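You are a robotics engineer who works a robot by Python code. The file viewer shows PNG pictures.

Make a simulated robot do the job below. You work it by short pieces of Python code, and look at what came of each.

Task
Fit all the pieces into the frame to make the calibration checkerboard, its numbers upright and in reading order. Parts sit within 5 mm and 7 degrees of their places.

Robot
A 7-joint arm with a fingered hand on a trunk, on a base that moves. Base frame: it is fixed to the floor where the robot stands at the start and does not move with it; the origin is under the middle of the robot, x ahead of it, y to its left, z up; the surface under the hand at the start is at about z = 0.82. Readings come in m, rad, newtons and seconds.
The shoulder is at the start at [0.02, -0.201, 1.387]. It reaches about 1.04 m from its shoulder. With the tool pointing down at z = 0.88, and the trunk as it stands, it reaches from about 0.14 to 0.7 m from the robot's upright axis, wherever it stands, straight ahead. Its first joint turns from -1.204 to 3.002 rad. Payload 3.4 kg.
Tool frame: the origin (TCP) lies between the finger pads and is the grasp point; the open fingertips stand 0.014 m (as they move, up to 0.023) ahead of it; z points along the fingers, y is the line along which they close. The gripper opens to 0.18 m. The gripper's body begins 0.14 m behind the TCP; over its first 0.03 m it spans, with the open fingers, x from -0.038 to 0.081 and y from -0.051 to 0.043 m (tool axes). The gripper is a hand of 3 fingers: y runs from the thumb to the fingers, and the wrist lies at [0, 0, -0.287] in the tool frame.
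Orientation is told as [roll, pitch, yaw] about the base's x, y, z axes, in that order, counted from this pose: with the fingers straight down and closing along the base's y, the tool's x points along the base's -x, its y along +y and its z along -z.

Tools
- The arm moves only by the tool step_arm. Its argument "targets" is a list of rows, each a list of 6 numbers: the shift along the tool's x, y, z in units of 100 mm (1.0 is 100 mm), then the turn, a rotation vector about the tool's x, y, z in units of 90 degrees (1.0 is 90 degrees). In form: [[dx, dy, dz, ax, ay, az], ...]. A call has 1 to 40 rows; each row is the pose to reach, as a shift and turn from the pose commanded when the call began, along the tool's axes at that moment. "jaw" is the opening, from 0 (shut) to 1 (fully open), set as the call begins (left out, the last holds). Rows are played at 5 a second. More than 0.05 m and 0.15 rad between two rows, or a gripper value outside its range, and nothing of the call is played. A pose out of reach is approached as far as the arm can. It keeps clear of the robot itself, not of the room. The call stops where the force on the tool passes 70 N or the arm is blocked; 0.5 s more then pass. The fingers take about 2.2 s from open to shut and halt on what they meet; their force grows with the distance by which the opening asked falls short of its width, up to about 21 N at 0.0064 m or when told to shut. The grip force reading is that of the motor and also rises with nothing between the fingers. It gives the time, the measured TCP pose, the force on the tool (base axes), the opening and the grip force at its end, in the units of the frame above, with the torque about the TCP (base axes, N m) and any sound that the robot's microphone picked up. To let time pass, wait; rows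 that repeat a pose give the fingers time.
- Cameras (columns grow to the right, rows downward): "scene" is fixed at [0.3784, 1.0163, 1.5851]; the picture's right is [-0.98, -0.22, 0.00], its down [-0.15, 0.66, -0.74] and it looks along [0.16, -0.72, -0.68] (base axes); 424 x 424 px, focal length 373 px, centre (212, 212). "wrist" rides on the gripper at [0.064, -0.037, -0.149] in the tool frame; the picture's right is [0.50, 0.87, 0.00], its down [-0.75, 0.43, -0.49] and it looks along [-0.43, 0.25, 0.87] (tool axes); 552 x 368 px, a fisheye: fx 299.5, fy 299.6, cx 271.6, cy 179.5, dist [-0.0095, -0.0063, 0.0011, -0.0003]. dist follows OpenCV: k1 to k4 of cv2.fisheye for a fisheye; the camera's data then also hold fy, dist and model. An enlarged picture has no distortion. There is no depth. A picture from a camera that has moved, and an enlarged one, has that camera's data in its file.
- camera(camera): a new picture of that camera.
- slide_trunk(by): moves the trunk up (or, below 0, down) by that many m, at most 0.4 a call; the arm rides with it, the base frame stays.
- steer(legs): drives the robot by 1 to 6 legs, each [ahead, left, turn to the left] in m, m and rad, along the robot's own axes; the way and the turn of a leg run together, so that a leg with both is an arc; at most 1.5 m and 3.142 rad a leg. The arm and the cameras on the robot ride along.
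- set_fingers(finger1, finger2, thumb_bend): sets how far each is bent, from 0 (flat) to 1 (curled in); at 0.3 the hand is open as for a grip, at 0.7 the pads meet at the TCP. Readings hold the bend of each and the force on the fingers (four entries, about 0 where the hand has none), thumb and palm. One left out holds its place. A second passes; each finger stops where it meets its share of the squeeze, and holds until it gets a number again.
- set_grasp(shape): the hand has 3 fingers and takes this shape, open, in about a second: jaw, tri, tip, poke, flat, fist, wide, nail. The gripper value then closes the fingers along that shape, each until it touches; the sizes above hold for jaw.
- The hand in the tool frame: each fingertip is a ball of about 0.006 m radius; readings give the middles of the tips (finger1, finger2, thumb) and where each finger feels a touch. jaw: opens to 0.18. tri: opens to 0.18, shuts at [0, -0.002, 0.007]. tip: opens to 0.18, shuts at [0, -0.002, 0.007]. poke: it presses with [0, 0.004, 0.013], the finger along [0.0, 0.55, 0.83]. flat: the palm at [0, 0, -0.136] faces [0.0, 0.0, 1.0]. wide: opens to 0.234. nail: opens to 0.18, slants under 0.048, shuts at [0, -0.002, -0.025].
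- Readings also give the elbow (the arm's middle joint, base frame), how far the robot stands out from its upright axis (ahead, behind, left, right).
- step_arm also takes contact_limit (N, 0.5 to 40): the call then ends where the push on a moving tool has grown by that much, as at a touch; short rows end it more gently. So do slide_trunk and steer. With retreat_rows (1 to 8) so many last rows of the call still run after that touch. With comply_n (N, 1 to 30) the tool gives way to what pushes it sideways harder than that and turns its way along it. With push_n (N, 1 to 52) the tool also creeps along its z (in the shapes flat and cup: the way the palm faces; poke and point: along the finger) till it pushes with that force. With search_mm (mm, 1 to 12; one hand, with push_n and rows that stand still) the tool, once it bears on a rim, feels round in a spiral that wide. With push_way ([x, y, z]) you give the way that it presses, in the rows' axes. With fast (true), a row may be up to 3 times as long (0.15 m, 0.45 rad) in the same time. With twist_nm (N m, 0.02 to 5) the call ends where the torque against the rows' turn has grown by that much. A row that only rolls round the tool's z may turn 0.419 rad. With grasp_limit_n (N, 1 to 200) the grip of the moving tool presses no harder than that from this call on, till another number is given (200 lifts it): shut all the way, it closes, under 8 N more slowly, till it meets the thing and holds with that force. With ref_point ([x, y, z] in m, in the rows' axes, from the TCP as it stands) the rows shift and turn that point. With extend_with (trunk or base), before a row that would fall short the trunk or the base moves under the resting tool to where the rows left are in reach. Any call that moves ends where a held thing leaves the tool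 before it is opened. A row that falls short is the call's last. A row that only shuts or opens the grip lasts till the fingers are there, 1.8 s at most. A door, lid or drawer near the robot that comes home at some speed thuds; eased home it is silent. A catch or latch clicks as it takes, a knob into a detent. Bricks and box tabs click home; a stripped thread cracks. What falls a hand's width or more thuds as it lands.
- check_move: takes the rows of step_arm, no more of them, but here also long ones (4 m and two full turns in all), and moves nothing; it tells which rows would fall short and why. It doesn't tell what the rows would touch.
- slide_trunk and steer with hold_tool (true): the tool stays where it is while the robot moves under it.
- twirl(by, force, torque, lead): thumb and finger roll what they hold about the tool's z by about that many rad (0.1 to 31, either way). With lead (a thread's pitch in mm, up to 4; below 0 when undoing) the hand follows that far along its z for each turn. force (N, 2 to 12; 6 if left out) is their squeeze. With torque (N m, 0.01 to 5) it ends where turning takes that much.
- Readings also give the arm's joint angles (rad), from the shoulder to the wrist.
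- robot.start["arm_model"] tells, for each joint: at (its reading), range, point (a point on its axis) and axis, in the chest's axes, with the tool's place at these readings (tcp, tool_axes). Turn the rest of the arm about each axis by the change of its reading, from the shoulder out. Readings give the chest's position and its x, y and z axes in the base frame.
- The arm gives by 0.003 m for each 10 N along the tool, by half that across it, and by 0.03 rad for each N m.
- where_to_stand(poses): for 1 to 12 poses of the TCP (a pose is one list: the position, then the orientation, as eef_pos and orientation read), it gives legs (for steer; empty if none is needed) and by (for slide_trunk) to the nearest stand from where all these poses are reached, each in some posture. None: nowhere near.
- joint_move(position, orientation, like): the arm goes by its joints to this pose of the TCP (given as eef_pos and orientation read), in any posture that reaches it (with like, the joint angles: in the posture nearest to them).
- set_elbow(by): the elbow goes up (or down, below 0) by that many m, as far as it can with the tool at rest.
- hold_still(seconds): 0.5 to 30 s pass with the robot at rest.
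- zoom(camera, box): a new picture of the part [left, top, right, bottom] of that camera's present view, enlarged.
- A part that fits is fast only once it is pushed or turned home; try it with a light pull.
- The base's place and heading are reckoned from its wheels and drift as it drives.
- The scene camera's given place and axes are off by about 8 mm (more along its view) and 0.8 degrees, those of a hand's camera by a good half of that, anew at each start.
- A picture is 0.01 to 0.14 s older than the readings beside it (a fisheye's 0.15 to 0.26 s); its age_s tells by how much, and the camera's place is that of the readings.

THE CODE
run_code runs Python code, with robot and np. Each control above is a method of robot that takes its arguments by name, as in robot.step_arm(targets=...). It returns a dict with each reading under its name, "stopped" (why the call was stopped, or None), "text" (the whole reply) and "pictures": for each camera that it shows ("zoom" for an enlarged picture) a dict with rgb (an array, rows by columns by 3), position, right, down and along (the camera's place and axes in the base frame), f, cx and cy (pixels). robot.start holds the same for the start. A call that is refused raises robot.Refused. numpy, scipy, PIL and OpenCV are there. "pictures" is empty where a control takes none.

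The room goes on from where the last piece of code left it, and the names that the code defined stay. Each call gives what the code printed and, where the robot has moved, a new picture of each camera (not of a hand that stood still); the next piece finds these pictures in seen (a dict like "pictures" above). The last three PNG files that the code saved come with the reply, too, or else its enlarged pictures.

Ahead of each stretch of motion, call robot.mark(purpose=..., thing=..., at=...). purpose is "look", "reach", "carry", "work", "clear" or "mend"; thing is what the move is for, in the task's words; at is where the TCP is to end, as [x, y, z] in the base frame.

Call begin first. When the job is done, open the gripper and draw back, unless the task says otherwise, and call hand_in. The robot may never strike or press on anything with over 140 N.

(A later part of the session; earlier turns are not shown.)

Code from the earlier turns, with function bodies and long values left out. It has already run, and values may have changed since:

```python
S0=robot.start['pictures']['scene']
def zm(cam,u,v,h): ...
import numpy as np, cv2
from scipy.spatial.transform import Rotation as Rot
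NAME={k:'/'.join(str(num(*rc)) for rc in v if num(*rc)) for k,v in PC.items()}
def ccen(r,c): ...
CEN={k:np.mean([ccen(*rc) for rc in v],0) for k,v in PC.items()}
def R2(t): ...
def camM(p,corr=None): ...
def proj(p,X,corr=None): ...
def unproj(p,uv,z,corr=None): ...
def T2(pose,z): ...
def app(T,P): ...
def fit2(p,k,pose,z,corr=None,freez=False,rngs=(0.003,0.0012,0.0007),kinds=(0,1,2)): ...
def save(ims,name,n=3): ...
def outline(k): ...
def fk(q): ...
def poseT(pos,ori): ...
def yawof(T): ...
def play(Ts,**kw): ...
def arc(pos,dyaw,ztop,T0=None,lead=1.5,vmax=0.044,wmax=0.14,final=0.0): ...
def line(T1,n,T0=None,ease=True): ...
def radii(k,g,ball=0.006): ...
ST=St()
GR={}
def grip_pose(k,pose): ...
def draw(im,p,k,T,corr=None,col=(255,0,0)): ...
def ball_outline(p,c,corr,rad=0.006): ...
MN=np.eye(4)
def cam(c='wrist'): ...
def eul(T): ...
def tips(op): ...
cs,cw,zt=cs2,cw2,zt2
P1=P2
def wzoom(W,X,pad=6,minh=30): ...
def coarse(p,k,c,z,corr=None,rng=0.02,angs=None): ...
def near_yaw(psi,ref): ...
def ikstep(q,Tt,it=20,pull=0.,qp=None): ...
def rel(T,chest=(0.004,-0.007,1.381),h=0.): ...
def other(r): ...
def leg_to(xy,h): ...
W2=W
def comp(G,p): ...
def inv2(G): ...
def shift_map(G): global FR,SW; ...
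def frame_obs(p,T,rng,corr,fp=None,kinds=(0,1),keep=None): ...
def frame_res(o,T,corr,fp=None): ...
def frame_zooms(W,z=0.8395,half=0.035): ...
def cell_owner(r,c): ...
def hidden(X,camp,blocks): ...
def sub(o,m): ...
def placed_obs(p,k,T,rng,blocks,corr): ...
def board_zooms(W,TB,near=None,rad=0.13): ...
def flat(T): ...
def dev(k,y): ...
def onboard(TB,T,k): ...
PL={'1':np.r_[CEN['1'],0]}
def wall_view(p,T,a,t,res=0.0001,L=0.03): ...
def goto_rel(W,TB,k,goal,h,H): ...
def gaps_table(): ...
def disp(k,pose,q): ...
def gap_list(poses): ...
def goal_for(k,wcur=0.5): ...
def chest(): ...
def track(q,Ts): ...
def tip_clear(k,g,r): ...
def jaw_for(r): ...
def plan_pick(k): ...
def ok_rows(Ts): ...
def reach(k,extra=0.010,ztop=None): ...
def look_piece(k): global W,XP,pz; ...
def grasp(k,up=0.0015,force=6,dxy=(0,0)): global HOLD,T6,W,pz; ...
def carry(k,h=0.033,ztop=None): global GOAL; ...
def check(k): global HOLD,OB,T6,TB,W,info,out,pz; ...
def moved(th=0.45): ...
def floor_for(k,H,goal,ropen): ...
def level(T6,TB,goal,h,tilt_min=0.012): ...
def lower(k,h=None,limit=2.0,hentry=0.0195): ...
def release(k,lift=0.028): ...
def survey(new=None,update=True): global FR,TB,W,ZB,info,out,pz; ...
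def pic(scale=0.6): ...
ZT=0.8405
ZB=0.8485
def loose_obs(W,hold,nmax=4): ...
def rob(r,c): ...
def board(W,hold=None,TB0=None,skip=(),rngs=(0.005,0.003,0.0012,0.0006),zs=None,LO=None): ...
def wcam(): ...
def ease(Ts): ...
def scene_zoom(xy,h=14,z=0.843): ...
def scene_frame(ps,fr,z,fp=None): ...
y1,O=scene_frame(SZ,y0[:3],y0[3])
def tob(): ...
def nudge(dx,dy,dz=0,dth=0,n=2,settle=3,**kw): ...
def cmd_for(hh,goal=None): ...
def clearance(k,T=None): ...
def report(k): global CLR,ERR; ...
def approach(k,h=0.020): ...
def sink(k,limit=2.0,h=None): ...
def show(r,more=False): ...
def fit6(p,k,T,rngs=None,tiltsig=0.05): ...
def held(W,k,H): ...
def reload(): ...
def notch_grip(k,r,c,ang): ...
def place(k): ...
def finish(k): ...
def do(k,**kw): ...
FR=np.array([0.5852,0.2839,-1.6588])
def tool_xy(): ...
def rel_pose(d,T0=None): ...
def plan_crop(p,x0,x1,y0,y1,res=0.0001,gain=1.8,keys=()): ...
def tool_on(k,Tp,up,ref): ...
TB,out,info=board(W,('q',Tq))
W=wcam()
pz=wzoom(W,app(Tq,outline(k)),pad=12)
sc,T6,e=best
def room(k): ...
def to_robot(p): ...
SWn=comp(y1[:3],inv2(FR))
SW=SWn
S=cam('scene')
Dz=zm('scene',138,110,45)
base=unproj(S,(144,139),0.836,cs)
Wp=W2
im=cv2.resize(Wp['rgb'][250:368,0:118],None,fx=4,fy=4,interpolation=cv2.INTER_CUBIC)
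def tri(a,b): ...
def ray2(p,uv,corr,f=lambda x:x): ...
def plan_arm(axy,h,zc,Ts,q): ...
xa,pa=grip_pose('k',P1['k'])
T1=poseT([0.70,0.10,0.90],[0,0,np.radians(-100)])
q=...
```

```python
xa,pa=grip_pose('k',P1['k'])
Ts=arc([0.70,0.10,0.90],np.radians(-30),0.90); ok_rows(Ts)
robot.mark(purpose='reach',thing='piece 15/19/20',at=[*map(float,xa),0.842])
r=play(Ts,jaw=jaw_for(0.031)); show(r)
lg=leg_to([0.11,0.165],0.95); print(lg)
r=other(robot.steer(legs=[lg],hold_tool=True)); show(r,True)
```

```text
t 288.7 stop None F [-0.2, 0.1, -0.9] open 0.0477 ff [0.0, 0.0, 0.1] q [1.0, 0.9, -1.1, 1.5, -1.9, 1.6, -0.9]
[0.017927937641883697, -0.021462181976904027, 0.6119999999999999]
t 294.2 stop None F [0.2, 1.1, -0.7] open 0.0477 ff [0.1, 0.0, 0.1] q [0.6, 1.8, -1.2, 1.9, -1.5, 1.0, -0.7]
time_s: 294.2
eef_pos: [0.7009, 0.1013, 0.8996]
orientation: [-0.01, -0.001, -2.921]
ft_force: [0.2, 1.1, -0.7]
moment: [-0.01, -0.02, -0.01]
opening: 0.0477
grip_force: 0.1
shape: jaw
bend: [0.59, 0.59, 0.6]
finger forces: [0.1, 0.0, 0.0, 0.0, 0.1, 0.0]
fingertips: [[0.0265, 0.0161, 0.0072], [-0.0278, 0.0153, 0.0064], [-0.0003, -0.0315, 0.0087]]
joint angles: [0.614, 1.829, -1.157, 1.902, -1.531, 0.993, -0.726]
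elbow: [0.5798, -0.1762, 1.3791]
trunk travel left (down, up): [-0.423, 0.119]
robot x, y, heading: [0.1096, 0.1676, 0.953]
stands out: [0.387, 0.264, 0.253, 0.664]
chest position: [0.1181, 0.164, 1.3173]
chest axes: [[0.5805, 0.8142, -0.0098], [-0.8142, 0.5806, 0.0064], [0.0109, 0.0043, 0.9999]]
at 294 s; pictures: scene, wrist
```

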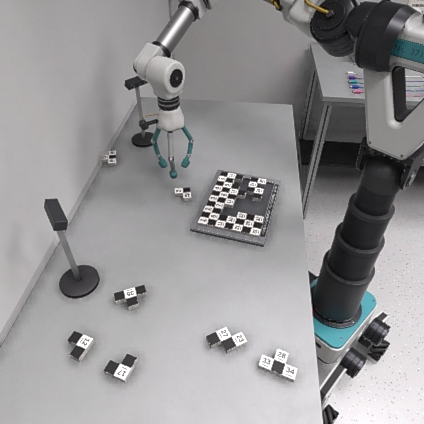

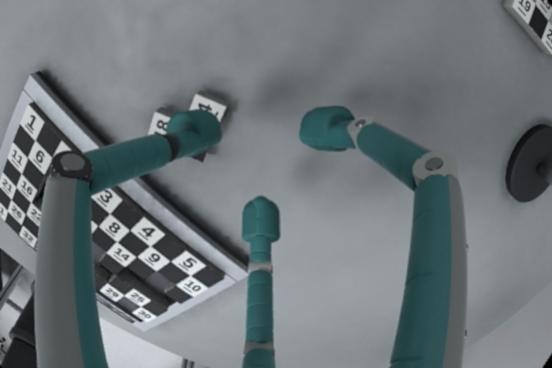

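```python
def reregister(rng=0.02):
    global W,TB,out,info,FR,ZB
    W=wcam(); L=[]
    for k in list(PL)[::-1]:
        if k=='1' or len(L)>=3: continue
        y=comp(FR,PL[k]); u=proj(W,np.r_[y[:2],ZB],cw)
        if not(20<u[0]<530 and 20<u[1]<350): continue
        p=wzoom(W,app(T2(y,ZB),outline(k)),pad=20,minh=40); ps,mx=coarse(p,k,y,ZB,cw,rng=rng,angs=np.degrees(y[2])+np.arange(-2,2.1,1.))
        if mx>0.45: L.append(ps[:2]-y[:2])
    d=np.median(L,0) if L else np.zeros(2); print('coarse',(np.array(L)*1e3).round(1).tolist()); shift_map(np.r_[d,0])
    TB,out,info=board(W,None,rngs=(0.006,0.004,0.002,0.0012,0.0006)); G=comp(flat(TB),inv2(FR)); shift_map(G); print('shift',G.round(4),flat(TB).round(4),TB[2,3].round(4),info['n'],round(info['e'],2),info['pr'].round(1),moved())
reregister()
k='k'; xa,pa=grip_pose(k,P1[k]); dy=near_yaw(pa,yawof(ST.cmd))-yawof(ST.cmd); print(xa,np.degrees(dy),np.degrees(yawof(ST.cmd)+dy)+210)
Ts=arc([*xa,ZT+0.028],dy,0.90,vmax=0.035); ok_rows(Ts); Tg=Ts[-1].copy(); Tg[2,3]=0.838; ok_rows(Ts[::2]+[Tg])
robot.mark(purpose='reach',thing='piece 15/19/20',at=[*map(float,xa),0.842])
r=play(ease(Ts),jaw=jaw_for(0.032)); show(r); print(r['eef_pos'],r['orientation'],ST.cmd[:3,3],eul(ST.cmd))
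print(look_piece('k'),eul(W['tool'])); pic(1.0)
```

```text
coarse [[1.5, -9.5], [2.0, -7.5], [1.0, -7.5]]
shift [-0.0036  0.0069 -0.0152] [ 0.5875  0.2759 -1.6728] 0.8492 635 0.24 [ 0.4  0.2 -0.7] {}
[0.96098726 0.00337558] -22.753322583531347 19.758643751458635
t 296.9 stop stopped in row 11: the force on the tool passed its limit at 131 N (the readings are from after the stop); the commanded pose is now the measured one F [-49.9, -19.1, 18.9] open 0.0479 ff [0.0, 0.0, 0.1] q [0.6, 1.7, -1.1, 1.2, -1.3, 1.0, -1.0]
[0.9277, 0.0088, 0.8962] [-0.025, 0.121, 3.024] [0.9277 0.0088 0.8962] [-0.025  0.121  3.024]
seen [-2.4 11.2] 1.12 z 0.8357 35 0.46
True [-0.02706079  0.12077653  3.02565713]
at 297 s; hardest force stop 131 N; pictures: scene, wrist, s1.png
```

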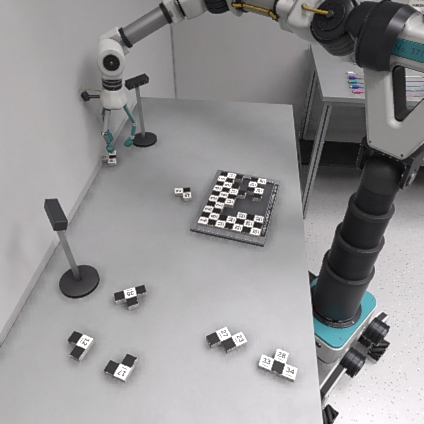

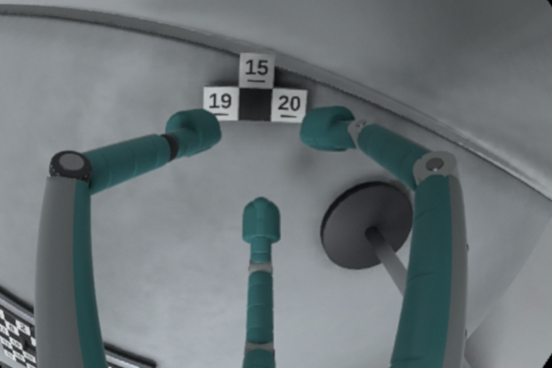

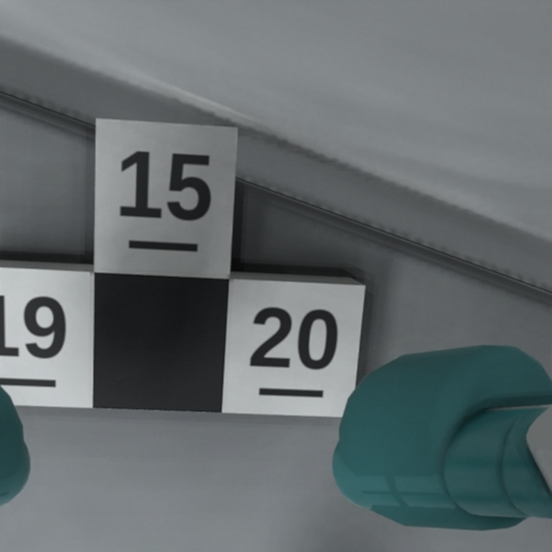

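```python
print(ST.r['text'][-500:]); Wc=W; Tc=ST.meas.copy(); Sc=cam('scene'); Zc=zm('scene',110,110,60)
T1=poseT([0.885,0.024,0.90],[0,0,3.024]); robot.mark(purpose='mend',thing='piece 15/19/20',at=[0.885,0.024,0.90])
r=play(ease(line(T1,5))); show(r); print(r['eef_pos'],r['orientation'],r['moment'])
Zd=zm('scene',110,110,60); save([Zc['rgb'],Zd['rgb']],'s1.png')
```

```text
allow a turn about the tool's z of: [4.014, -1.92]
trunk travel left (down, up): [-0.423, 0.12]
robot x, y, heading: [0.1098, 0.1671, 0.953]
stands out: [0.421, 0.265, 0.253, 0.841]
chest position: [0.1186, 0.1608, 1.3171]
chest axes: [[0.5803, 0.8144, -0.0071], [-0.8144, 0.5803, 0.0066], [0.0095, 0.0019, 1.0]]
stops so far: 1, the hardest at 131 N
stopped in row 11: the force on the tool passed its limit at 131 N (the readings are from after the stop); the commanded pose is now the measured one
t 297.4 stop stopped in row 1: the force on the tool passed its limit at 121 N (the readings are from after the stop); the commanded pose is now the measured one F [-0.3, 0.2, -0.3] open 0.0469 ff [0.0, 0.0, 0.1] q [0.6, 1.7, -1.1, 1.2, -1.3, 1.0, -1.0]
[0.9302, 0.0188, 0.893] [-0.037, 0.14, 3.028] [0.01, -0.03, 0.0]
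at 297 s; hardest force stop 121 N; pictures: scene, wrist, s1.png
```

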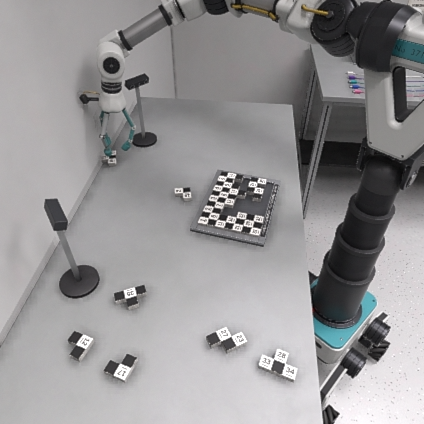

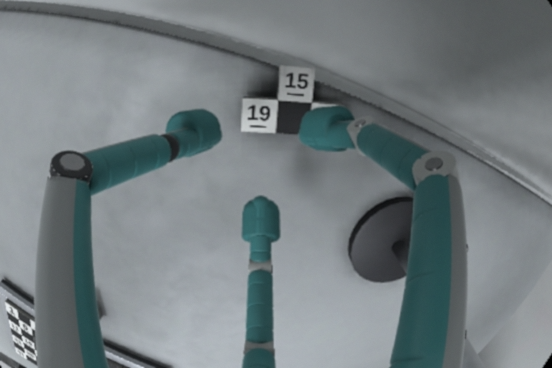

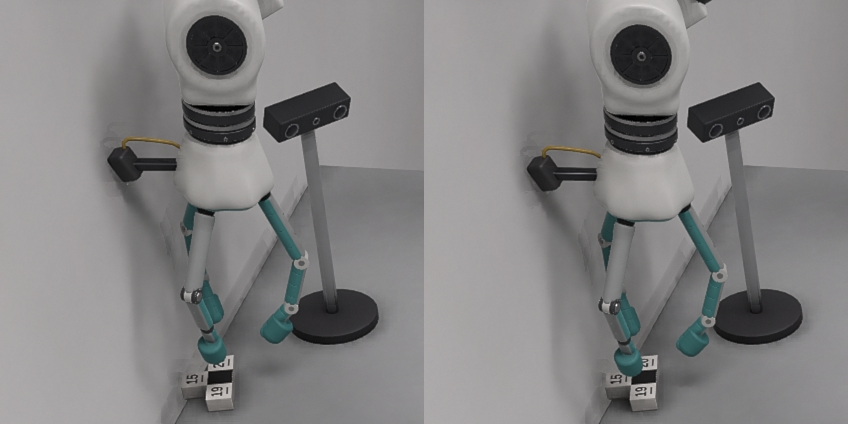

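```python
r=other(robot.hold_still(seconds=0.5)); show(r); print(r['eef_pos'],r['orientation'],r.get('mean force'))
if np.abs(r['ft_force']).max()<8:
    T1=ST.cmd.copy(); T1[:3,3]+=[-0.045,0.004,0.004]
    robot.mark(purpose='mend',thing='piece 15/19/20',at=[*map(float,T1[:3,3])])
    r=play(line(T1,6),contact_limit=8); show(r); print(r['eef_pos'],r['orientation'],r['moment'])
Zd=zm('scene',110,110,60); save([Zd['rgb']],'s1.png')
```

```text
t 297.9 stop None F [-0.5, 0.1, 0.5] open 0.0469 ff [0.0, 0.0, 0.0] q [0.6, 1.7, -1.1, 1.2, -1.3, 1.0, -1.0]
[0.929, 0.0181, 0.8953] [-0.033, 0.13, 3.025] [-0.07, 0.16, 0.59]
t 301.0 stop None F [-0.8, 0.6, -0.5] open 0.0469 ff [0.0, 0.0, 0.0] q [0.6, 1.8, -1.1, 1.4, -1.3, 0.9, -0.9]
[0.884, 0.0209, 0.8988] [-0.031, 0.13, 3.025] [-0.02, -0.02, -0.01]
at 301 s; pictures: scene, wrist, s1.png
```

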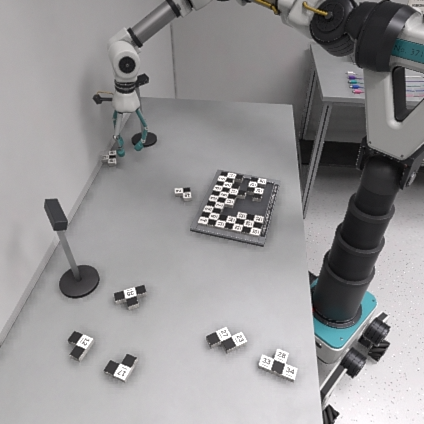

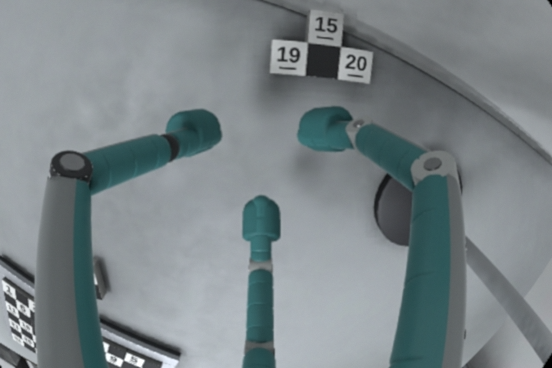

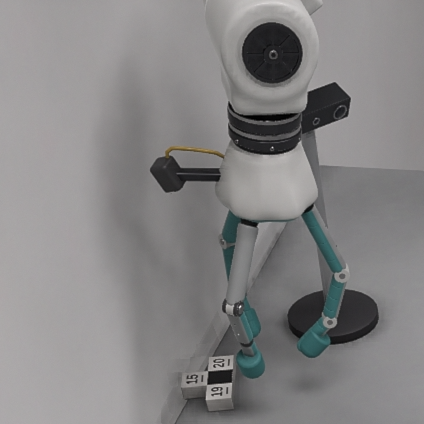

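```python
ST.cmd=ST.meas.copy()
reregister(); SW=comp(y1[:3],inv2(FR))
print(look_piece('k'),XP)
cp=(Tc@MN)[:3,3]; print('camera centre at contact',cp)
o_,d_=ray2(Zc,(108,160),cs,to_robot); t_=(cp[1]+0.008-o_[1])/d_[1]; print('housing tip',o_+d_*t_)
E=[to_robot(unproj(S0,uv,0.823,cs)) for uv in [(140,100),(0,345)]]; print('table far edge',np.round(E,3))
u=(E[1]-E[0])[:2];u/=np.linalg.norm(u); nW=np.array([u[1],-u[0]]); print(nW,'edge',nW@E[0][:2],'tip',nW@(o_+d_*t_)[:2],'piece centre',nW@XP[:2],'piece far',(app(T2(XP,0),outline('k'))[:,:2]@nW).max())
Dz2=zm('scene',138,110,45); print('post base',to_robot(unproj(S0,(144,139),0.836,cs)),'head end',to_robot(unproj(Dz,(149,72),1.07,cs)),to_robot(unproj(Dz,(160,92),1.063,cs)))
TPn=app(W['tool'],tips(ST.r['opening'])); tiles=[]
for c in TPn:
    p=wzoom(W,c[None],minh=24); im=p['rgb'].copy(); cv2.polylines(im,[np.round(ball_outline(p,c,cw)).astype(np.int32)],True,(255,0,0),1); tiles.append(cv2.resize(im,(300,300)))
save(tiles+[cv2.resize(draw(pz['rgb'].copy(),pz,'k',T2(XP,XP[3]),cw),(300,300))],'s1.png',4)
```

```text
coarse [[4.0, -2.5], [5.5, -3.5]]
shift [-0.0065  0.0019  0.0015] [ 0.5853  0.2757 -1.6713] 0.848 282 0.21 [-0.4 -0.  -0.1] {'n': [-0.55, 2.09, 0.12]}
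seen [2.2 0.4] -0.03 z 0.8395 88 0.35
True [ 0.96165192  0.00428882 -1.22498869  0.83953787]
camera centre at contact [0.97682834 0.03649124 1.05271968]
housing tip [0.99275018 0.04449124 1.08017433]
table far edge [[ 1.01  -0.451  0.823]
 [ 0.929  0.709  0.823]]
[0.99759807 0.06926829] edge 0.975836193306615 tip 0.9934474885048943 piece centre 0.959639179891942 piece far 0.9931145265900148
post base [ 0.88064363 -0.12689353  0.836     ] head end [ 0.91140822 -0.10499402  1.07      ] [ 0.89902605 -0.09039339  1.063     ]
at 301 s; pictures: s1.png
```

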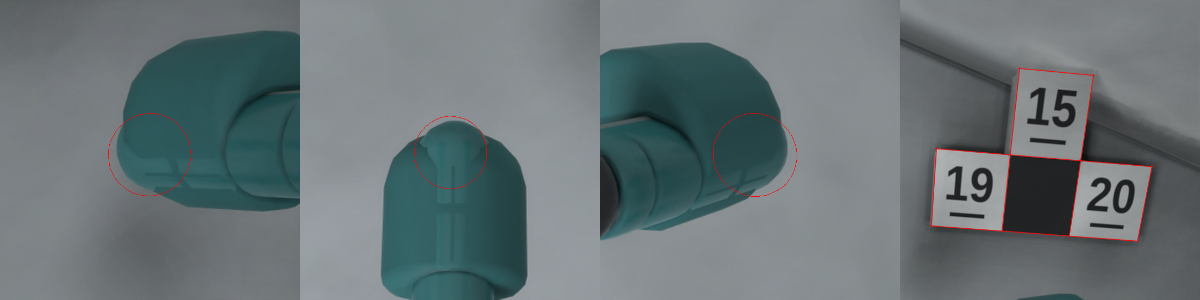

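```python
Wt=dict(W); Ct=MN.copy(); Wt['position']=Ct[:3,3]; Wt['right'],Wt['down'],Wt['along']=Ct[:3,0],Ct[:3,1],Ct[:3,2]
def on_finger(uv,az,off):
    R,t=camM(Wt,cw); d=unproj(Wt,np.array(uv,float),0.0,cw)-t; u=np.array([np.cos(az),np.sin(az),0]); n=np.array([-u[1],u[0],0]); n*=np.sign(n@t); X=t+d*(off-n@t)/(n@d); return (X@u*1e3).round(),(X[2]*1e3).round()
for nm,kn,ds in (('r32',(437,163),(358,127)),('r20',(418,170),(340,132)),('shut',(398,175),(322,143))): print(nm,on_finger(kn,np.radians(30),0.008),on_finger(ds,np.radians(30),0.007))
def hand_spheres(rt):
    kn=np.interp(rt,[.006,.020,.032],[.048,.055,.062]); ds=np.interp(rt,[.006,.020,.032],[.033,.043,.053]); S=[]
    for az in np.radians([30,150,270]):
        u=np.array([np.cos(az),np.sin(az),0]); z=np.array([0,0,1.])
        S+=[(u*rt+z*.007,.006),(u*(rt+ds)/2-z*.002,.014),(u*ds-z*.019,.010),(u*kn-z*.074,.011),(u*.042-z*.14,.015)]
    S+=[(np.array([0,0,z]),.047) for z in(-.16,-.2,-.24)]+[(MN[:3,3]+[0.002,-0.001,-0.012],.024)]
    return S
WALL=0.993
HEAD=[np.array([0.906,-0.100,1.056])+(np.array([0.853,-0.172,1.056])-[0.906,-0.100,1.056])*u for u in np.linspace(0,1,6)]
def room_clear(T,rt,q=None):
    S=[(app(T,c),r) for c,r in hand_spheres(rt)]
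    if q is not None:
        c,h=chest(); C=np.eye(4);C[:2,:2]=R2(h);C[:3,3]=c; _,P,A_=fk(q); P=app(C,P); a=C[:3,:3]@A_[5]
        S+=[(P[5]+a*s,.05) for s in(-.04,0,.04)]+[(P[5]+(P[3]-P[5])*u,.05) for u in np.linspace(0.15,1,7)]
    return min(WALL-nW@c[:2]-r for c,r in S),min(np.linalg.norm(c-h)-r-0.02 for c,r in S for h in HEAD)
def tilted(pos,camaz,tilt,toward):
    T=poseT(pos,[0,0,np.radians(camaz-210)]); a=np.radians(toward); T[:3,:3]=Rot.from_rotvec(np.radians(tilt)*np.array([-np.sin(a),np.cos(a),0])).as_matrix()@T[:3,:3]; return T
cen=app(T2(XP,XP[3]),ccen(3,8)-CEN['k']); print(cen,WALL-nW@cen[:2]); c_,h_=chest()
for camaz in(95,110,124):
    for tilt,tw in((15,165),(20,165),(25,165),(25,175)):
        T=tilted(cen+[0,0,0.012],camaz,tilt,tw); q=np.array(ST.r['joint angles'])
        for Ti in line(T,8): q,e=ikstep(q,rel(Ti,c_,h_),8)
        print(camaz,tilt,tw,np.round(room_clear(T,0.006,q),3),q.round(1),((app(T,tips(0.0))-cen)*1e3).round().tolist())
```

```text
r32 (np.float64(68.0), np.float64(-76.0)) (np.float64(55.0), np.float64(-27.0))
r20 (np.float64(62.0), np.float64(-75.0)) (np.float64(47.0), np.float64(-24.0))
shut (np.float64(56.0), np.float64(-73.0)) (np.float64(37.0), np.float64(-25.0))
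[0.95577191 0.00217034 0.83953787] 0.03937345265657266
95 15 165 [0.006 0.049] [ 0.6  1.6 -1.1  1.1 -1.5  0.9 -2.2] [[7.0, 3.0, 6.0], [2.0, -6.0, 6.0], [-3.0, 2.0, 4.0]]
95 20 165 [0.008 0.055] [ 0.5  1.6 -1.1  1.2 -1.6  0.8 -2. ] [[7.0, 3.0, 7.0], [3.0, -7.0, 6.0], [-3.0, 2.0, 3.0]]
95 25 165 [0.011 0.063] [ 0.5  1.6 -1.1  1.3 -1.8  0.8 -1.8] [[7.0, 3.0, 7.0], [3.0, -7.0, 7.0], [-2.0, 2.0, 3.0]]
95 25 175 [0.011 0.049] [ 0.5  1.7 -1.2  1.3 -1.7  0.6 -1.9] [[7.0, 3.0, 8.0], [3.0, -6.0, 6.0], [-2.0, 2.0, 3.0]]
110 15 165 [0.012 0.049] [ 0.6  1.6 -1.1  1.1 -1.5  0.9 -2.4] [[6.0, 4.0, 6.0], [4.0, -6.0, 6.0], [-4.0, 1.0, 4.0]]
110 20 165 [0.013 0.055] [ 0.5  1.6 -1.1  1.2 -1.6  0.8 -2.3] [[6.0, 4.0, 6.0], [4.0, -6.0, 7.0], [-3.0, 0.0, 3.0]]
110 25 165 [0.013 0.063] [ 0.5  1.6 -1.1  1.3 -1.8  0.8 -2.1] [[6.0, 4.0, 7.0], [5.0, -6.0, 7.0], [-3.0, 0.0, 3.0]]
110 25 175 [0.014 0.049] [ 0.5  1.7 -1.2  1.3 -1.7  0.6 -2.2] [[6.0, 4.0, 7.0], [5.0, -6.0, 7.0], [-2.0, 1.0, 3.0]]
124 15 165 [0.016 0.049] [ 0.6  1.6 -1.1  1.1 -1.5  0.9 -2.7] [[4.0, 5.0, 6.0], [5.0, -5.0, 6.0], [-4.0, -1.0, 4.0]]
124 20 165 [0.016 0.055] [ 0.5  1.6 -1.1  1.2 -1.6  0.8 -2.5] [[5.0, 5.0, 6.0], [5.0, -6.0, 7.0], [-3.0, -1.0, 3.0]]
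124 25 165 [0.017 0.063] [ 0.5  1.6 -1.1  1.3 -1.8  0.8 -2.3] [[5.0, 5.0, 6.0], [6.0, -6.0, 8.0], [-3.0, -1.0, 3.0]]
124 25 175 [0.017 0.049] [ 0.5  1.7 -1.2  1.3 -1.7  0.6 -2.4] [[5.0, 5.0, 7.0], [6.0, -5.0, 7.0], [-2.0, -1.0, 3.0]]
at 301 s; pictures: none, as the robot has not moved
```

```python
def hand_spheres(rt):
    kn=np.interp(rt,[.006,.020,.032],[.056,.062,.068]); ds=np.interp(rt,[.006,.020,.032],[.037,.047,.055]); S=[]
    for az in np.radians([30,150,270]):
        u=np.array([np.cos(az),np.sin(az),0]); z=np.array([0,0,1.])
        S+=[(u*rt+z*.007,.006),(u*(rt+ds)/2-z*.002,.014),(u*ds-z*.025,.010),(u*kn-z*.074,.011),(u*.042-z*.14,.015)]
    S+=[(np.array([0,0,z]),.047) for z in(-.16,-.2,-.24)]+[(MN[:3,3]+[0.002,-0.001,-0.012],.024)]
    return S
def path_clear(Ts,rt):
    q=np.array(ST.r['joint angles']); c_,h_=chest(); out=[]
    for T in Ts: q,e=ikstep(q,rel(T,c_,h_),8); out.append(room_clear(T,rt,q))
    return np.round(np.min(out,0),3)
print('model at the strike',np.round(room_clear(Tc,0.031),3))
Tg=tilted(cen+[-0.002,0,0.013],122,22,165); T1=Tg.copy(); T1[:3,3]+=[-0.028,0.004,0.026]
Ts=line(T1,20); pc=path_clear(Ts,0.031); print(pc,room_clear(Tg,0.006)); ok_rows(Ts+[Tg])
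if pc[0]>0.02 and pc[1]>0.02:
    robot.mark(purpose='reach',thing='piece 15/19/20',at=[*map(float,Tg[:3,3])])
    r=play(ease(Ts),jaw=0.02); show(r); print(r['eef_pos'],r['orientation'],ST.cmd[:3,3],eul(ST.cmd)); print(look_piece('k'),XP)
Zd=zm('scene',115,120,60); save([Zd['rgb'],cv2.resize(pz['rgb'],(424,424))],'s1.png')
```

```text
model at the strike [-0.009  0.04 ]
[0.029 0.058] (np.float64(0.01702586357022086), np.float64(0.058327880508279084))
t 305.7 stop None F [-0.8, -0.5, -0.5] open 0.0043 ff [0.0, 0.0, 0.1] q [0.5, 1.7, -1.1, 1.4, -1.7, 0.8, -2.3]
[0.9266, 0.0075, 0.8795] [0.365, -0.109, -1.553] [0.92577191 0.00617034 0.87853787] [ 0.36870336 -0.10974453 -1.55637353]
seen [-2.8  2.3] 0.36 z 0.8393 31 0.46
True [ 0.95666297  0.00610409 -1.21818944  0.83926075]
at 306 s; pictures: scene, wrist, s1.png
```

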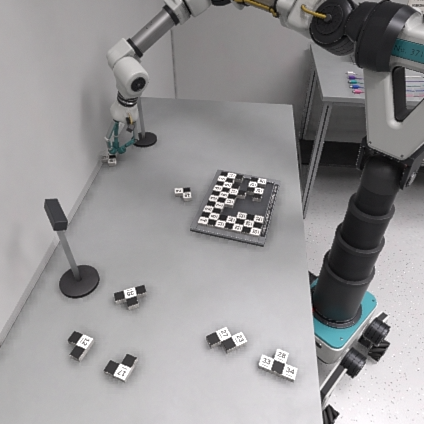

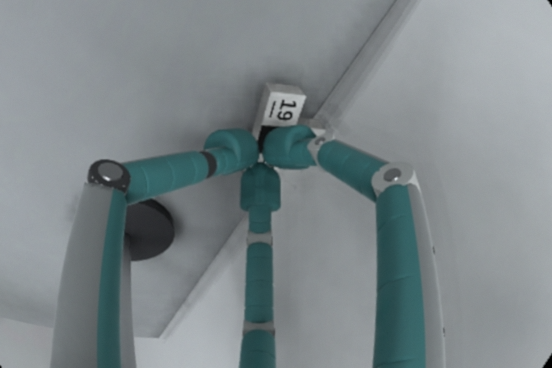

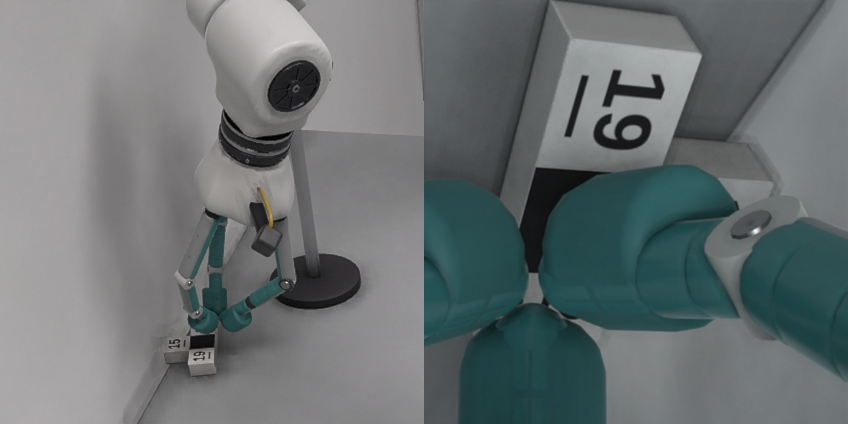

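```python
WALL=0.989; cen=app(T2(XP,XP[3]),ccen(3,8)-CEN['k'])
Tg=ST.cmd.copy(); Tg[:3,3]=cen+[0.0,0,0.009]; Ta=Tg.copy(); Ta[2,3]+=0.012
Ts=line(Ta,5,ease=False)+line(Tg,3,Ta,ease=False); print(path_clear(Ts,0.006)); ok_rows(Ts)
robot.mark(purpose='reach',thing='piece 15/19/20',at=[*map(float,Tg[:3,3])])
r=play(Ts,contact_limit=2.5); show(r); print(r['eef_pos'],r['orientation'],Tg[:3,3],r.get('touch'))
W=wcam(); pz=wzoom(W,app(T2(XP,XP[3]),outline('k')),pad=10)
Zd=zm('scene',112,145,28); save([Zd['rgb'],cv2.resize(pz['rgb'],(424,424))],'s1.png')
```

```text
[0.016 0.058]
t 308.6 stop stopped in row 8: the force on the tool changed by as much as was asked; the commanded pose now lies on the row's line, as far along as the tool got F [0.6, -0.2, 3.9] open 0.0023 ff [0.0, 0.1, 3.1] q [0.5, 1.6, -1.1, 1.3, -1.7, 0.8, -2.4]
[0.9521, 0.0032, 0.853] [0.365, -0.107, -1.553] [0.95079749 0.00394568 0.84826075] [None, None, [0.0041, -0.0083, 0.0141]]
at 309 s; pictures: scene, wrist, s1.png
```

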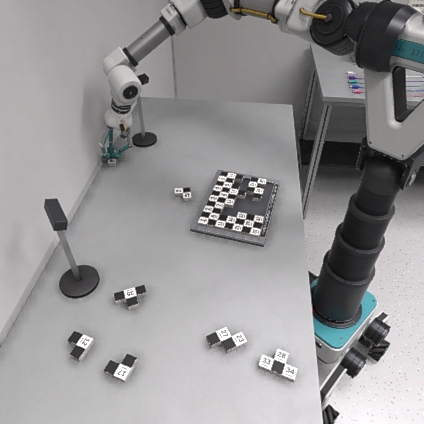

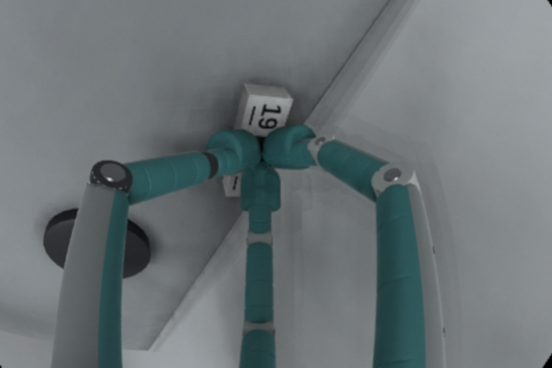

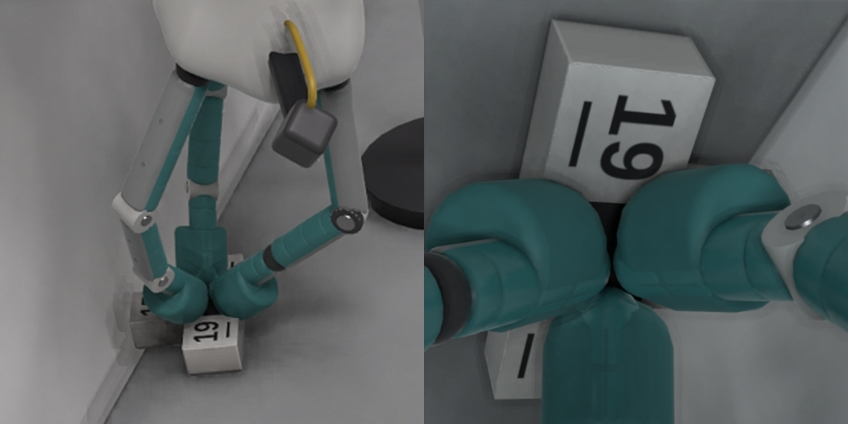

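```python
ST.cmd[:3,3]=[0.9508,0.0039,0.852]; ST.cmd[:3,:3]=Tg[:3,:3]
way=[float(v) for v in ST.cmd[:3,:3].T@[0,0,-1.]]; u=np.array([np.cos(np.radians(165)),np.sin(np.radians(165)),0])
T1=ST.cmd.copy(); T1[:3,3]+=u*0.03
robot.mark(purpose='work',thing='piece 15/19/20',at=[*map(float,ST.cmd[:3,3]+u*0.14)])
r=play(line(T1,5,ease=False),push_n=3,push_way=way); show(r); print(r['eef_pos'],r['orientation'],r.get('touch'))
Zd=zm('scene',116,145,28); save([Zd['rgb']],'s1.png')
```

```text
t 310.1 stop None F [0.7, 0.5, 3.1] open 0.0031 ff [0.1, 0.0, 3.2] q [0.5, 1.7, -1.1, 1.4, -1.8, 0.8, -2.3]
[0.9247, 0.0116, 0.853] [0.371, -0.109, -1.556] [None, None, [0.0044, -0.0091, 0.0144]]
at 310 s; pictures: scene, wrist, s1.png
```

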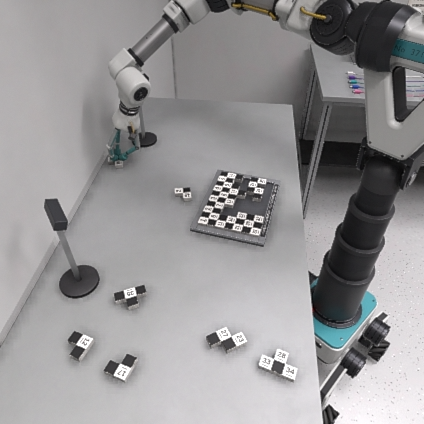

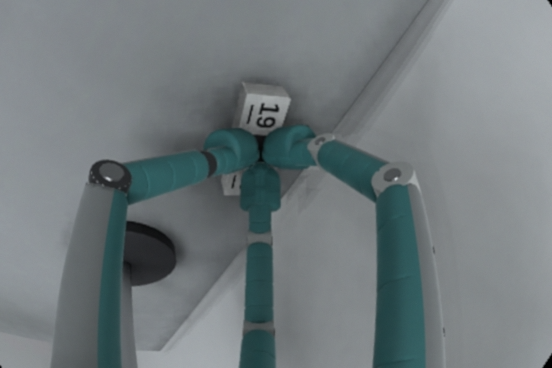

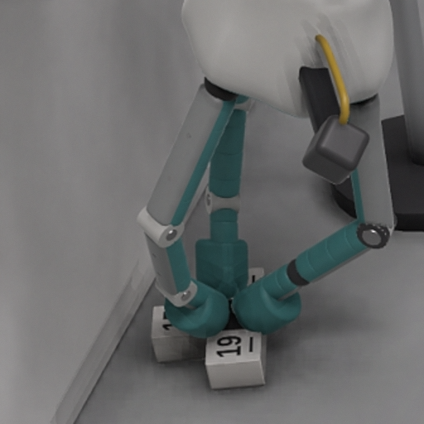

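```python
W=wcam(); S=cam('scene')
save([cv2.resize(W['rgb'],None,fx=1.6,fy=1.6)],'s1.png')
save([cv2.resize(S['rgb'],None,fx=2,fy=2)],'s2.png')
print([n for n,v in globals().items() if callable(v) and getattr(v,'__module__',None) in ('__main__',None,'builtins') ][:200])
```

```text
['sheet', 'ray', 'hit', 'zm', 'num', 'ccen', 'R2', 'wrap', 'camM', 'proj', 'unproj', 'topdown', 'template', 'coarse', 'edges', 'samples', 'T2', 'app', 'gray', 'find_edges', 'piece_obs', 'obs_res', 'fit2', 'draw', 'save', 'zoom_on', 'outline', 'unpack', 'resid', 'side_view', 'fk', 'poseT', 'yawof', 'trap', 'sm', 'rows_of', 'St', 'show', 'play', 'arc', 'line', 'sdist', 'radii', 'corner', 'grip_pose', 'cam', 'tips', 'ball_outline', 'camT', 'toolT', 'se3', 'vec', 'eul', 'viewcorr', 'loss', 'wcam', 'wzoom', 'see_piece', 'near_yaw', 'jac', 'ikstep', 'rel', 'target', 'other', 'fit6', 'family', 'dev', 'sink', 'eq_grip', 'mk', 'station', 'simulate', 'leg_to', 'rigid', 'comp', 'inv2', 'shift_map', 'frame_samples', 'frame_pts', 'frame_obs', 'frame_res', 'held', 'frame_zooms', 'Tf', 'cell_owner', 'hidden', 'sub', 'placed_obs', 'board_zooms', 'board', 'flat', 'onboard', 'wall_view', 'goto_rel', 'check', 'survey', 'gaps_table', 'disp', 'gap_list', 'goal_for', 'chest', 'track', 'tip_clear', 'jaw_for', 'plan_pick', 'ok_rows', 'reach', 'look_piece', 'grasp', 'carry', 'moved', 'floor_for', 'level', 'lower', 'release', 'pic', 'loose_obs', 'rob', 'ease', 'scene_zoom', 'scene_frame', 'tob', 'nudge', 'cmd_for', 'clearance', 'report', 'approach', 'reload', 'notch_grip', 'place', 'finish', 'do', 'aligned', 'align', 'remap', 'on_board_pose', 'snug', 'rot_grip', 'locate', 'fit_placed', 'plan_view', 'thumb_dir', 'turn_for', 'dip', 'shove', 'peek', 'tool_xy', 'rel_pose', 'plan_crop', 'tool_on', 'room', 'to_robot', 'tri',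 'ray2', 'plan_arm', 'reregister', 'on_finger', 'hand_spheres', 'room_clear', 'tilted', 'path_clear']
at 310 s; pictures: s1.png, s2.png
```

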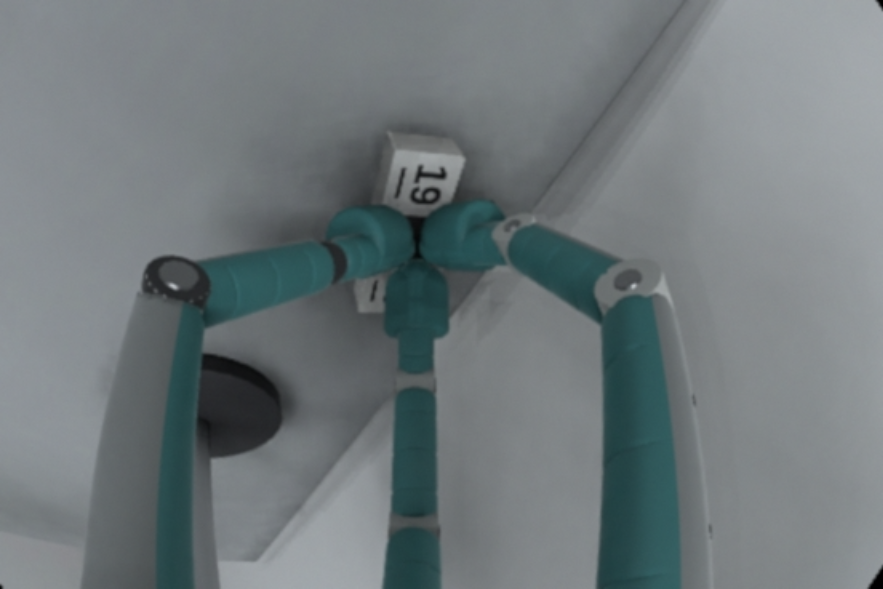

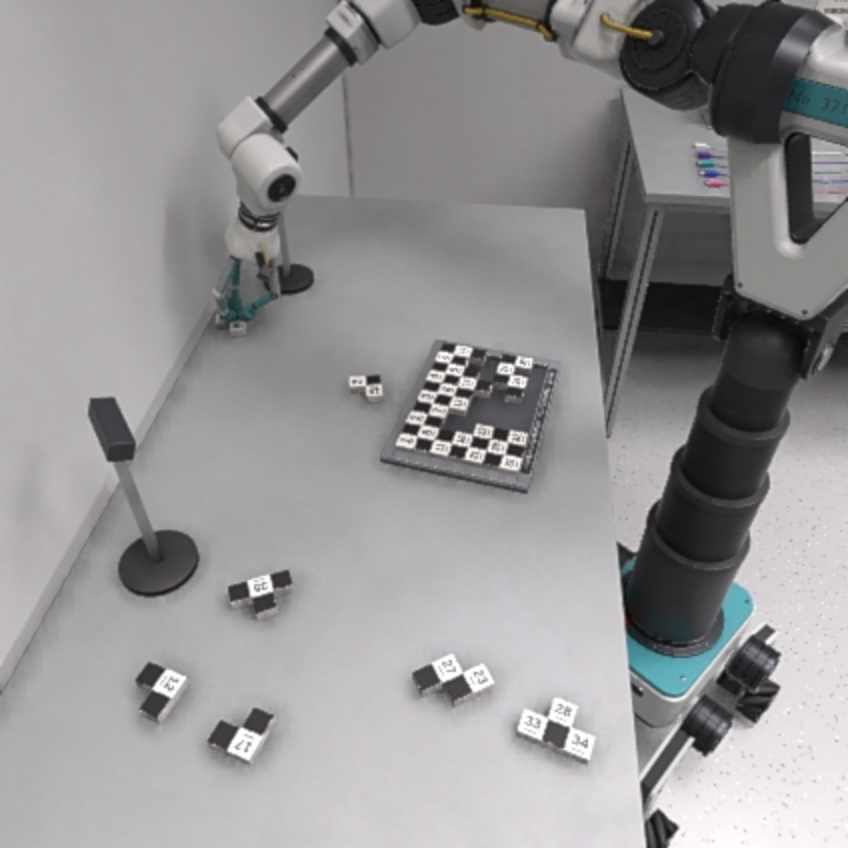

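```python
T1=ST.cmd.copy(); T1[:3,3]+=u*0.105
Ts=line(T1,9,ease=False)+[T1]
ok_rows(Ts)
robot.mark(purpose='work',thing='piece 15/19/20',at=[*map(float,T1[:3,3])])
r=play(Ts,push_n=3,push_way=way); show(r); print(r['eef_pos'],r['orientation'])
W=wcam(); save([cv2.resize(W['rgb'],None,fx=1.6,fy=1.6)],'s1.png')
```

```text
t 312.5 stop None F [0.7, -0.3, 3.4] open 0.0033 ff [0.0, 0.0, 3.1] q [0.4, 1.8, -1.1, 1.8, -2.0, 0.8, -1.8]
[0.8219, 0.038, 0.8532] [0.371, -0.11, -1.556]
at 312 s; pictures: scene, wrist, s1.png
```

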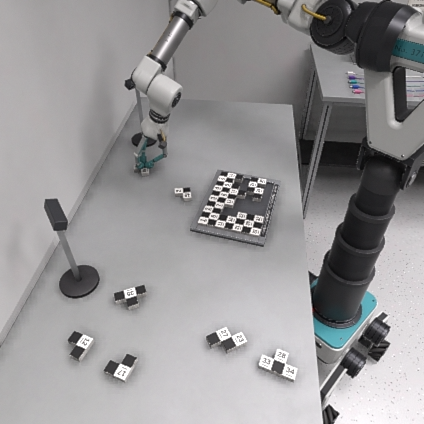

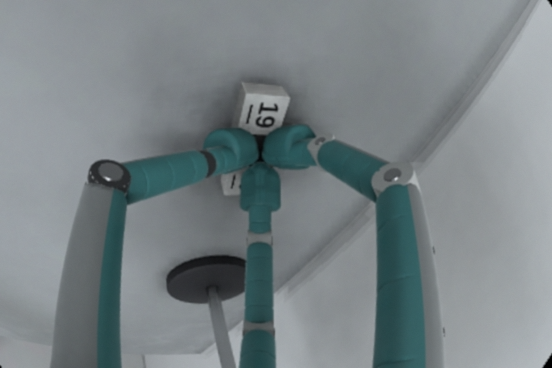

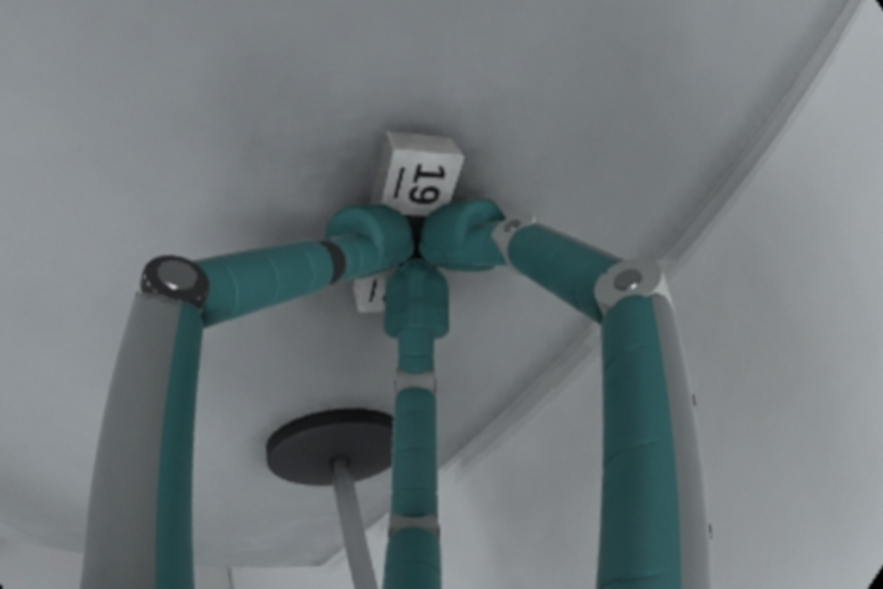

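```python
ST.cmd[2,3]=r['eef_pos'][2]-0.001
W=wcam()
g0=np.array([0.9595,0.0039])+u[:2]*0.13
pz=wzoom(W,app(T2([*g0,-1.22],ZT),outline('k')),pad=25)
ps,mx=coarse(pz,'k',g0,ZT,cw,rng=0.02,angs=np.arange(-95,-45,1.5)); print(ps,np.degrees(ps[2]),mx)
x,o,e=fit2(pz,'k',ps,ZT,cw); print(x,len(o['P']),e)
im=draw(pz['rgb'].copy(),pz,'k',T2(x,ZT),cw); save([im],'s1.png')
P1['k']=x[:3].copy()
xa,pa=grip_pose('k',P1['k']); y=yawof(ST.cmd)
for n in (0,-1,1):
    dy=near_yaw(pa,y)-y+n*2*np.pi/3
    A=arc([*xa,ZT+0.028],dy,ZT+0.04); q,m1=track(np.array(ST.r['joint angles']),A)
    print(n,round(np.degrees(dy)),'cam az',round(np.degrees(y+dy))+210,q.round(2),m1.round(2),path_clear(A,0.035))
print(radii('k',GR['k']))
```

```text
[ 0.82542964  0.04054648 -1.21300383] -69.5 0.18509913980960846
[ 0.82476301  0.04135624 -1.23098023  0.8405    ] 25 0.896506340134338
0 19 cam az 139 [ 0.46  1.72 -1.1   1.42 -1.29  0.97 -2.88] [1.57 0.73 1.45 0.74 0.89 1.02 0.12] [0.093 0.088]
-1 -101 cam az 19 [ 0.47  1.72 -1.11  1.42 -1.29  0.98 -0.79] [1.57 0.75 1.46 0.73 0.89 0.85 1.12] [0.066 0.088]
1 139 cam az 259 [ 0.65  1.71 -1.26  1.42 -1.33  1.01 -4.97] [ 1.56  0.67  1.21  0.72  0.89  0.98 -1.97] [0.092 0.074]
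[0.0241 0.0242 0.0242]
at 312 s; pictures: s1.png
```

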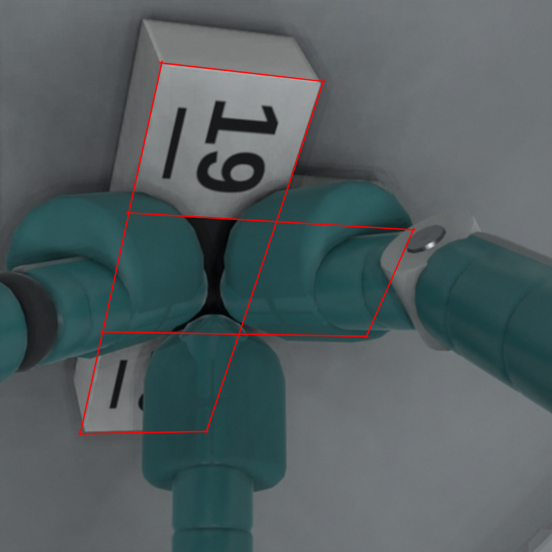

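```python
k='k'; xa,pa=grip_pose(k,P1[k]); y=yawof(ST.cmd); dy=near_yaw(pa,y)-y-2*np.pi/3
ST.k=k; ST.rpre=radii(k,GR[k]).max()+0.010
Ts=arc([*xa,ZT+0.028],dy,ZT+0.034,wmax=0.135); ok_rows(Ts)
robot.mark(purpose='reach',thing='piece '+NAME[k],at=[*map(float,xa),float(ZT+0.002)])
r=play(ease(Ts),jaw=jaw_for(ST.rpre)); show(r); print(look_piece(k)); 
im=draw(pz['rgb'].copy(),pz,'k',T2(XP,XP[3]),cw); save([im],'s1.png')
print({a:b for a,b in r.items() if 'stand' in a or 'base' in a or 'trunk' in a})
```

```text
t 317.7 stop None F [0.6, 0.3, -0.1] open 0.0552 ff [0.0, 0.0, 0.1] q [0.4, 1.7, -1.1, 1.5, -1.3, 1.0, -0.8]
seen [-4.5 -3. ] 2.28 z 0.84 87 0.12
True
{'trunk travel left (down, up)': [-0.423, 0.119], 'stands out': [0.398, 0.265, 0.252, 0.768]}
at 318 s; pictures: scene, wrist, s1.png
```

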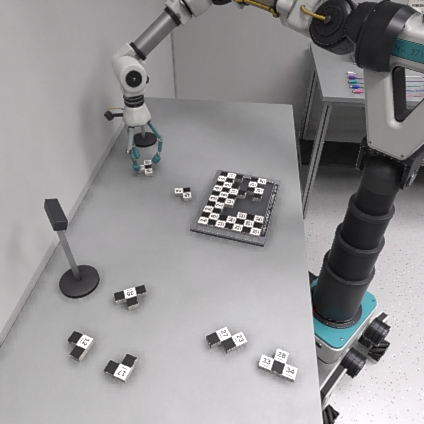

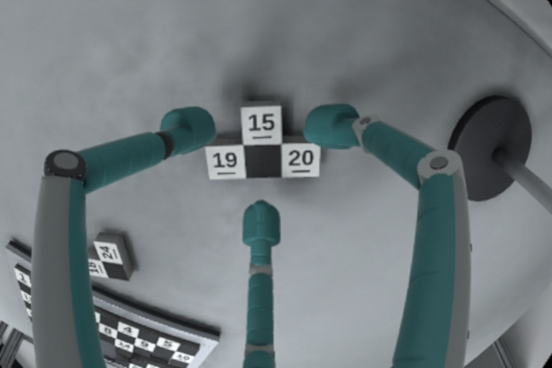

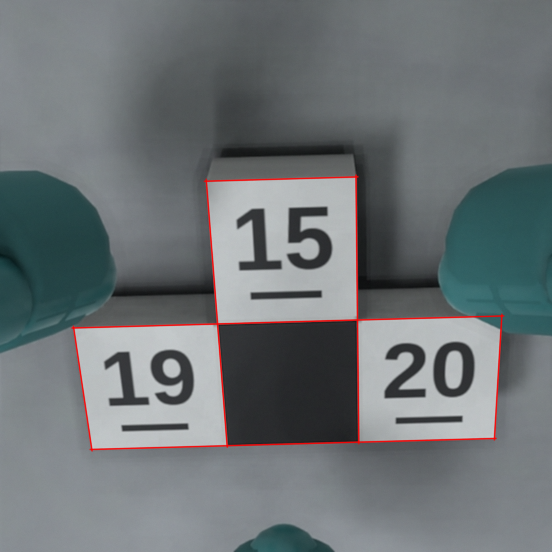

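```python
P1['k']=XP[:3].copy()
print(grasp('k',up=0.0005,dxy=(0,0.0008)))
print(ST.r['fingertips'])
im=draw(pz['rgb'].copy(),pz,'k',T6,cw); save([im],'s1.png')
```

```text
t 320.5 stop None F [0.1, 0.0, -0.1] open 0.0291 ff [1.4, 1.1, 1.1] q [0.4, 1.7, -1.1, 1.4, -1.3, 0.9, -0.8]
grip off [ 0.4 -0.4] top below TCP -0.5 tilt 0.1 74 0.05
True
[[0.0168, 0.0087, 0.0075], [-0.0221, 0.0125, 0.0079], [-0.0004, -0.0218, 0.0081]]
at 321 s; pictures: scene, wrist, s1.png
```

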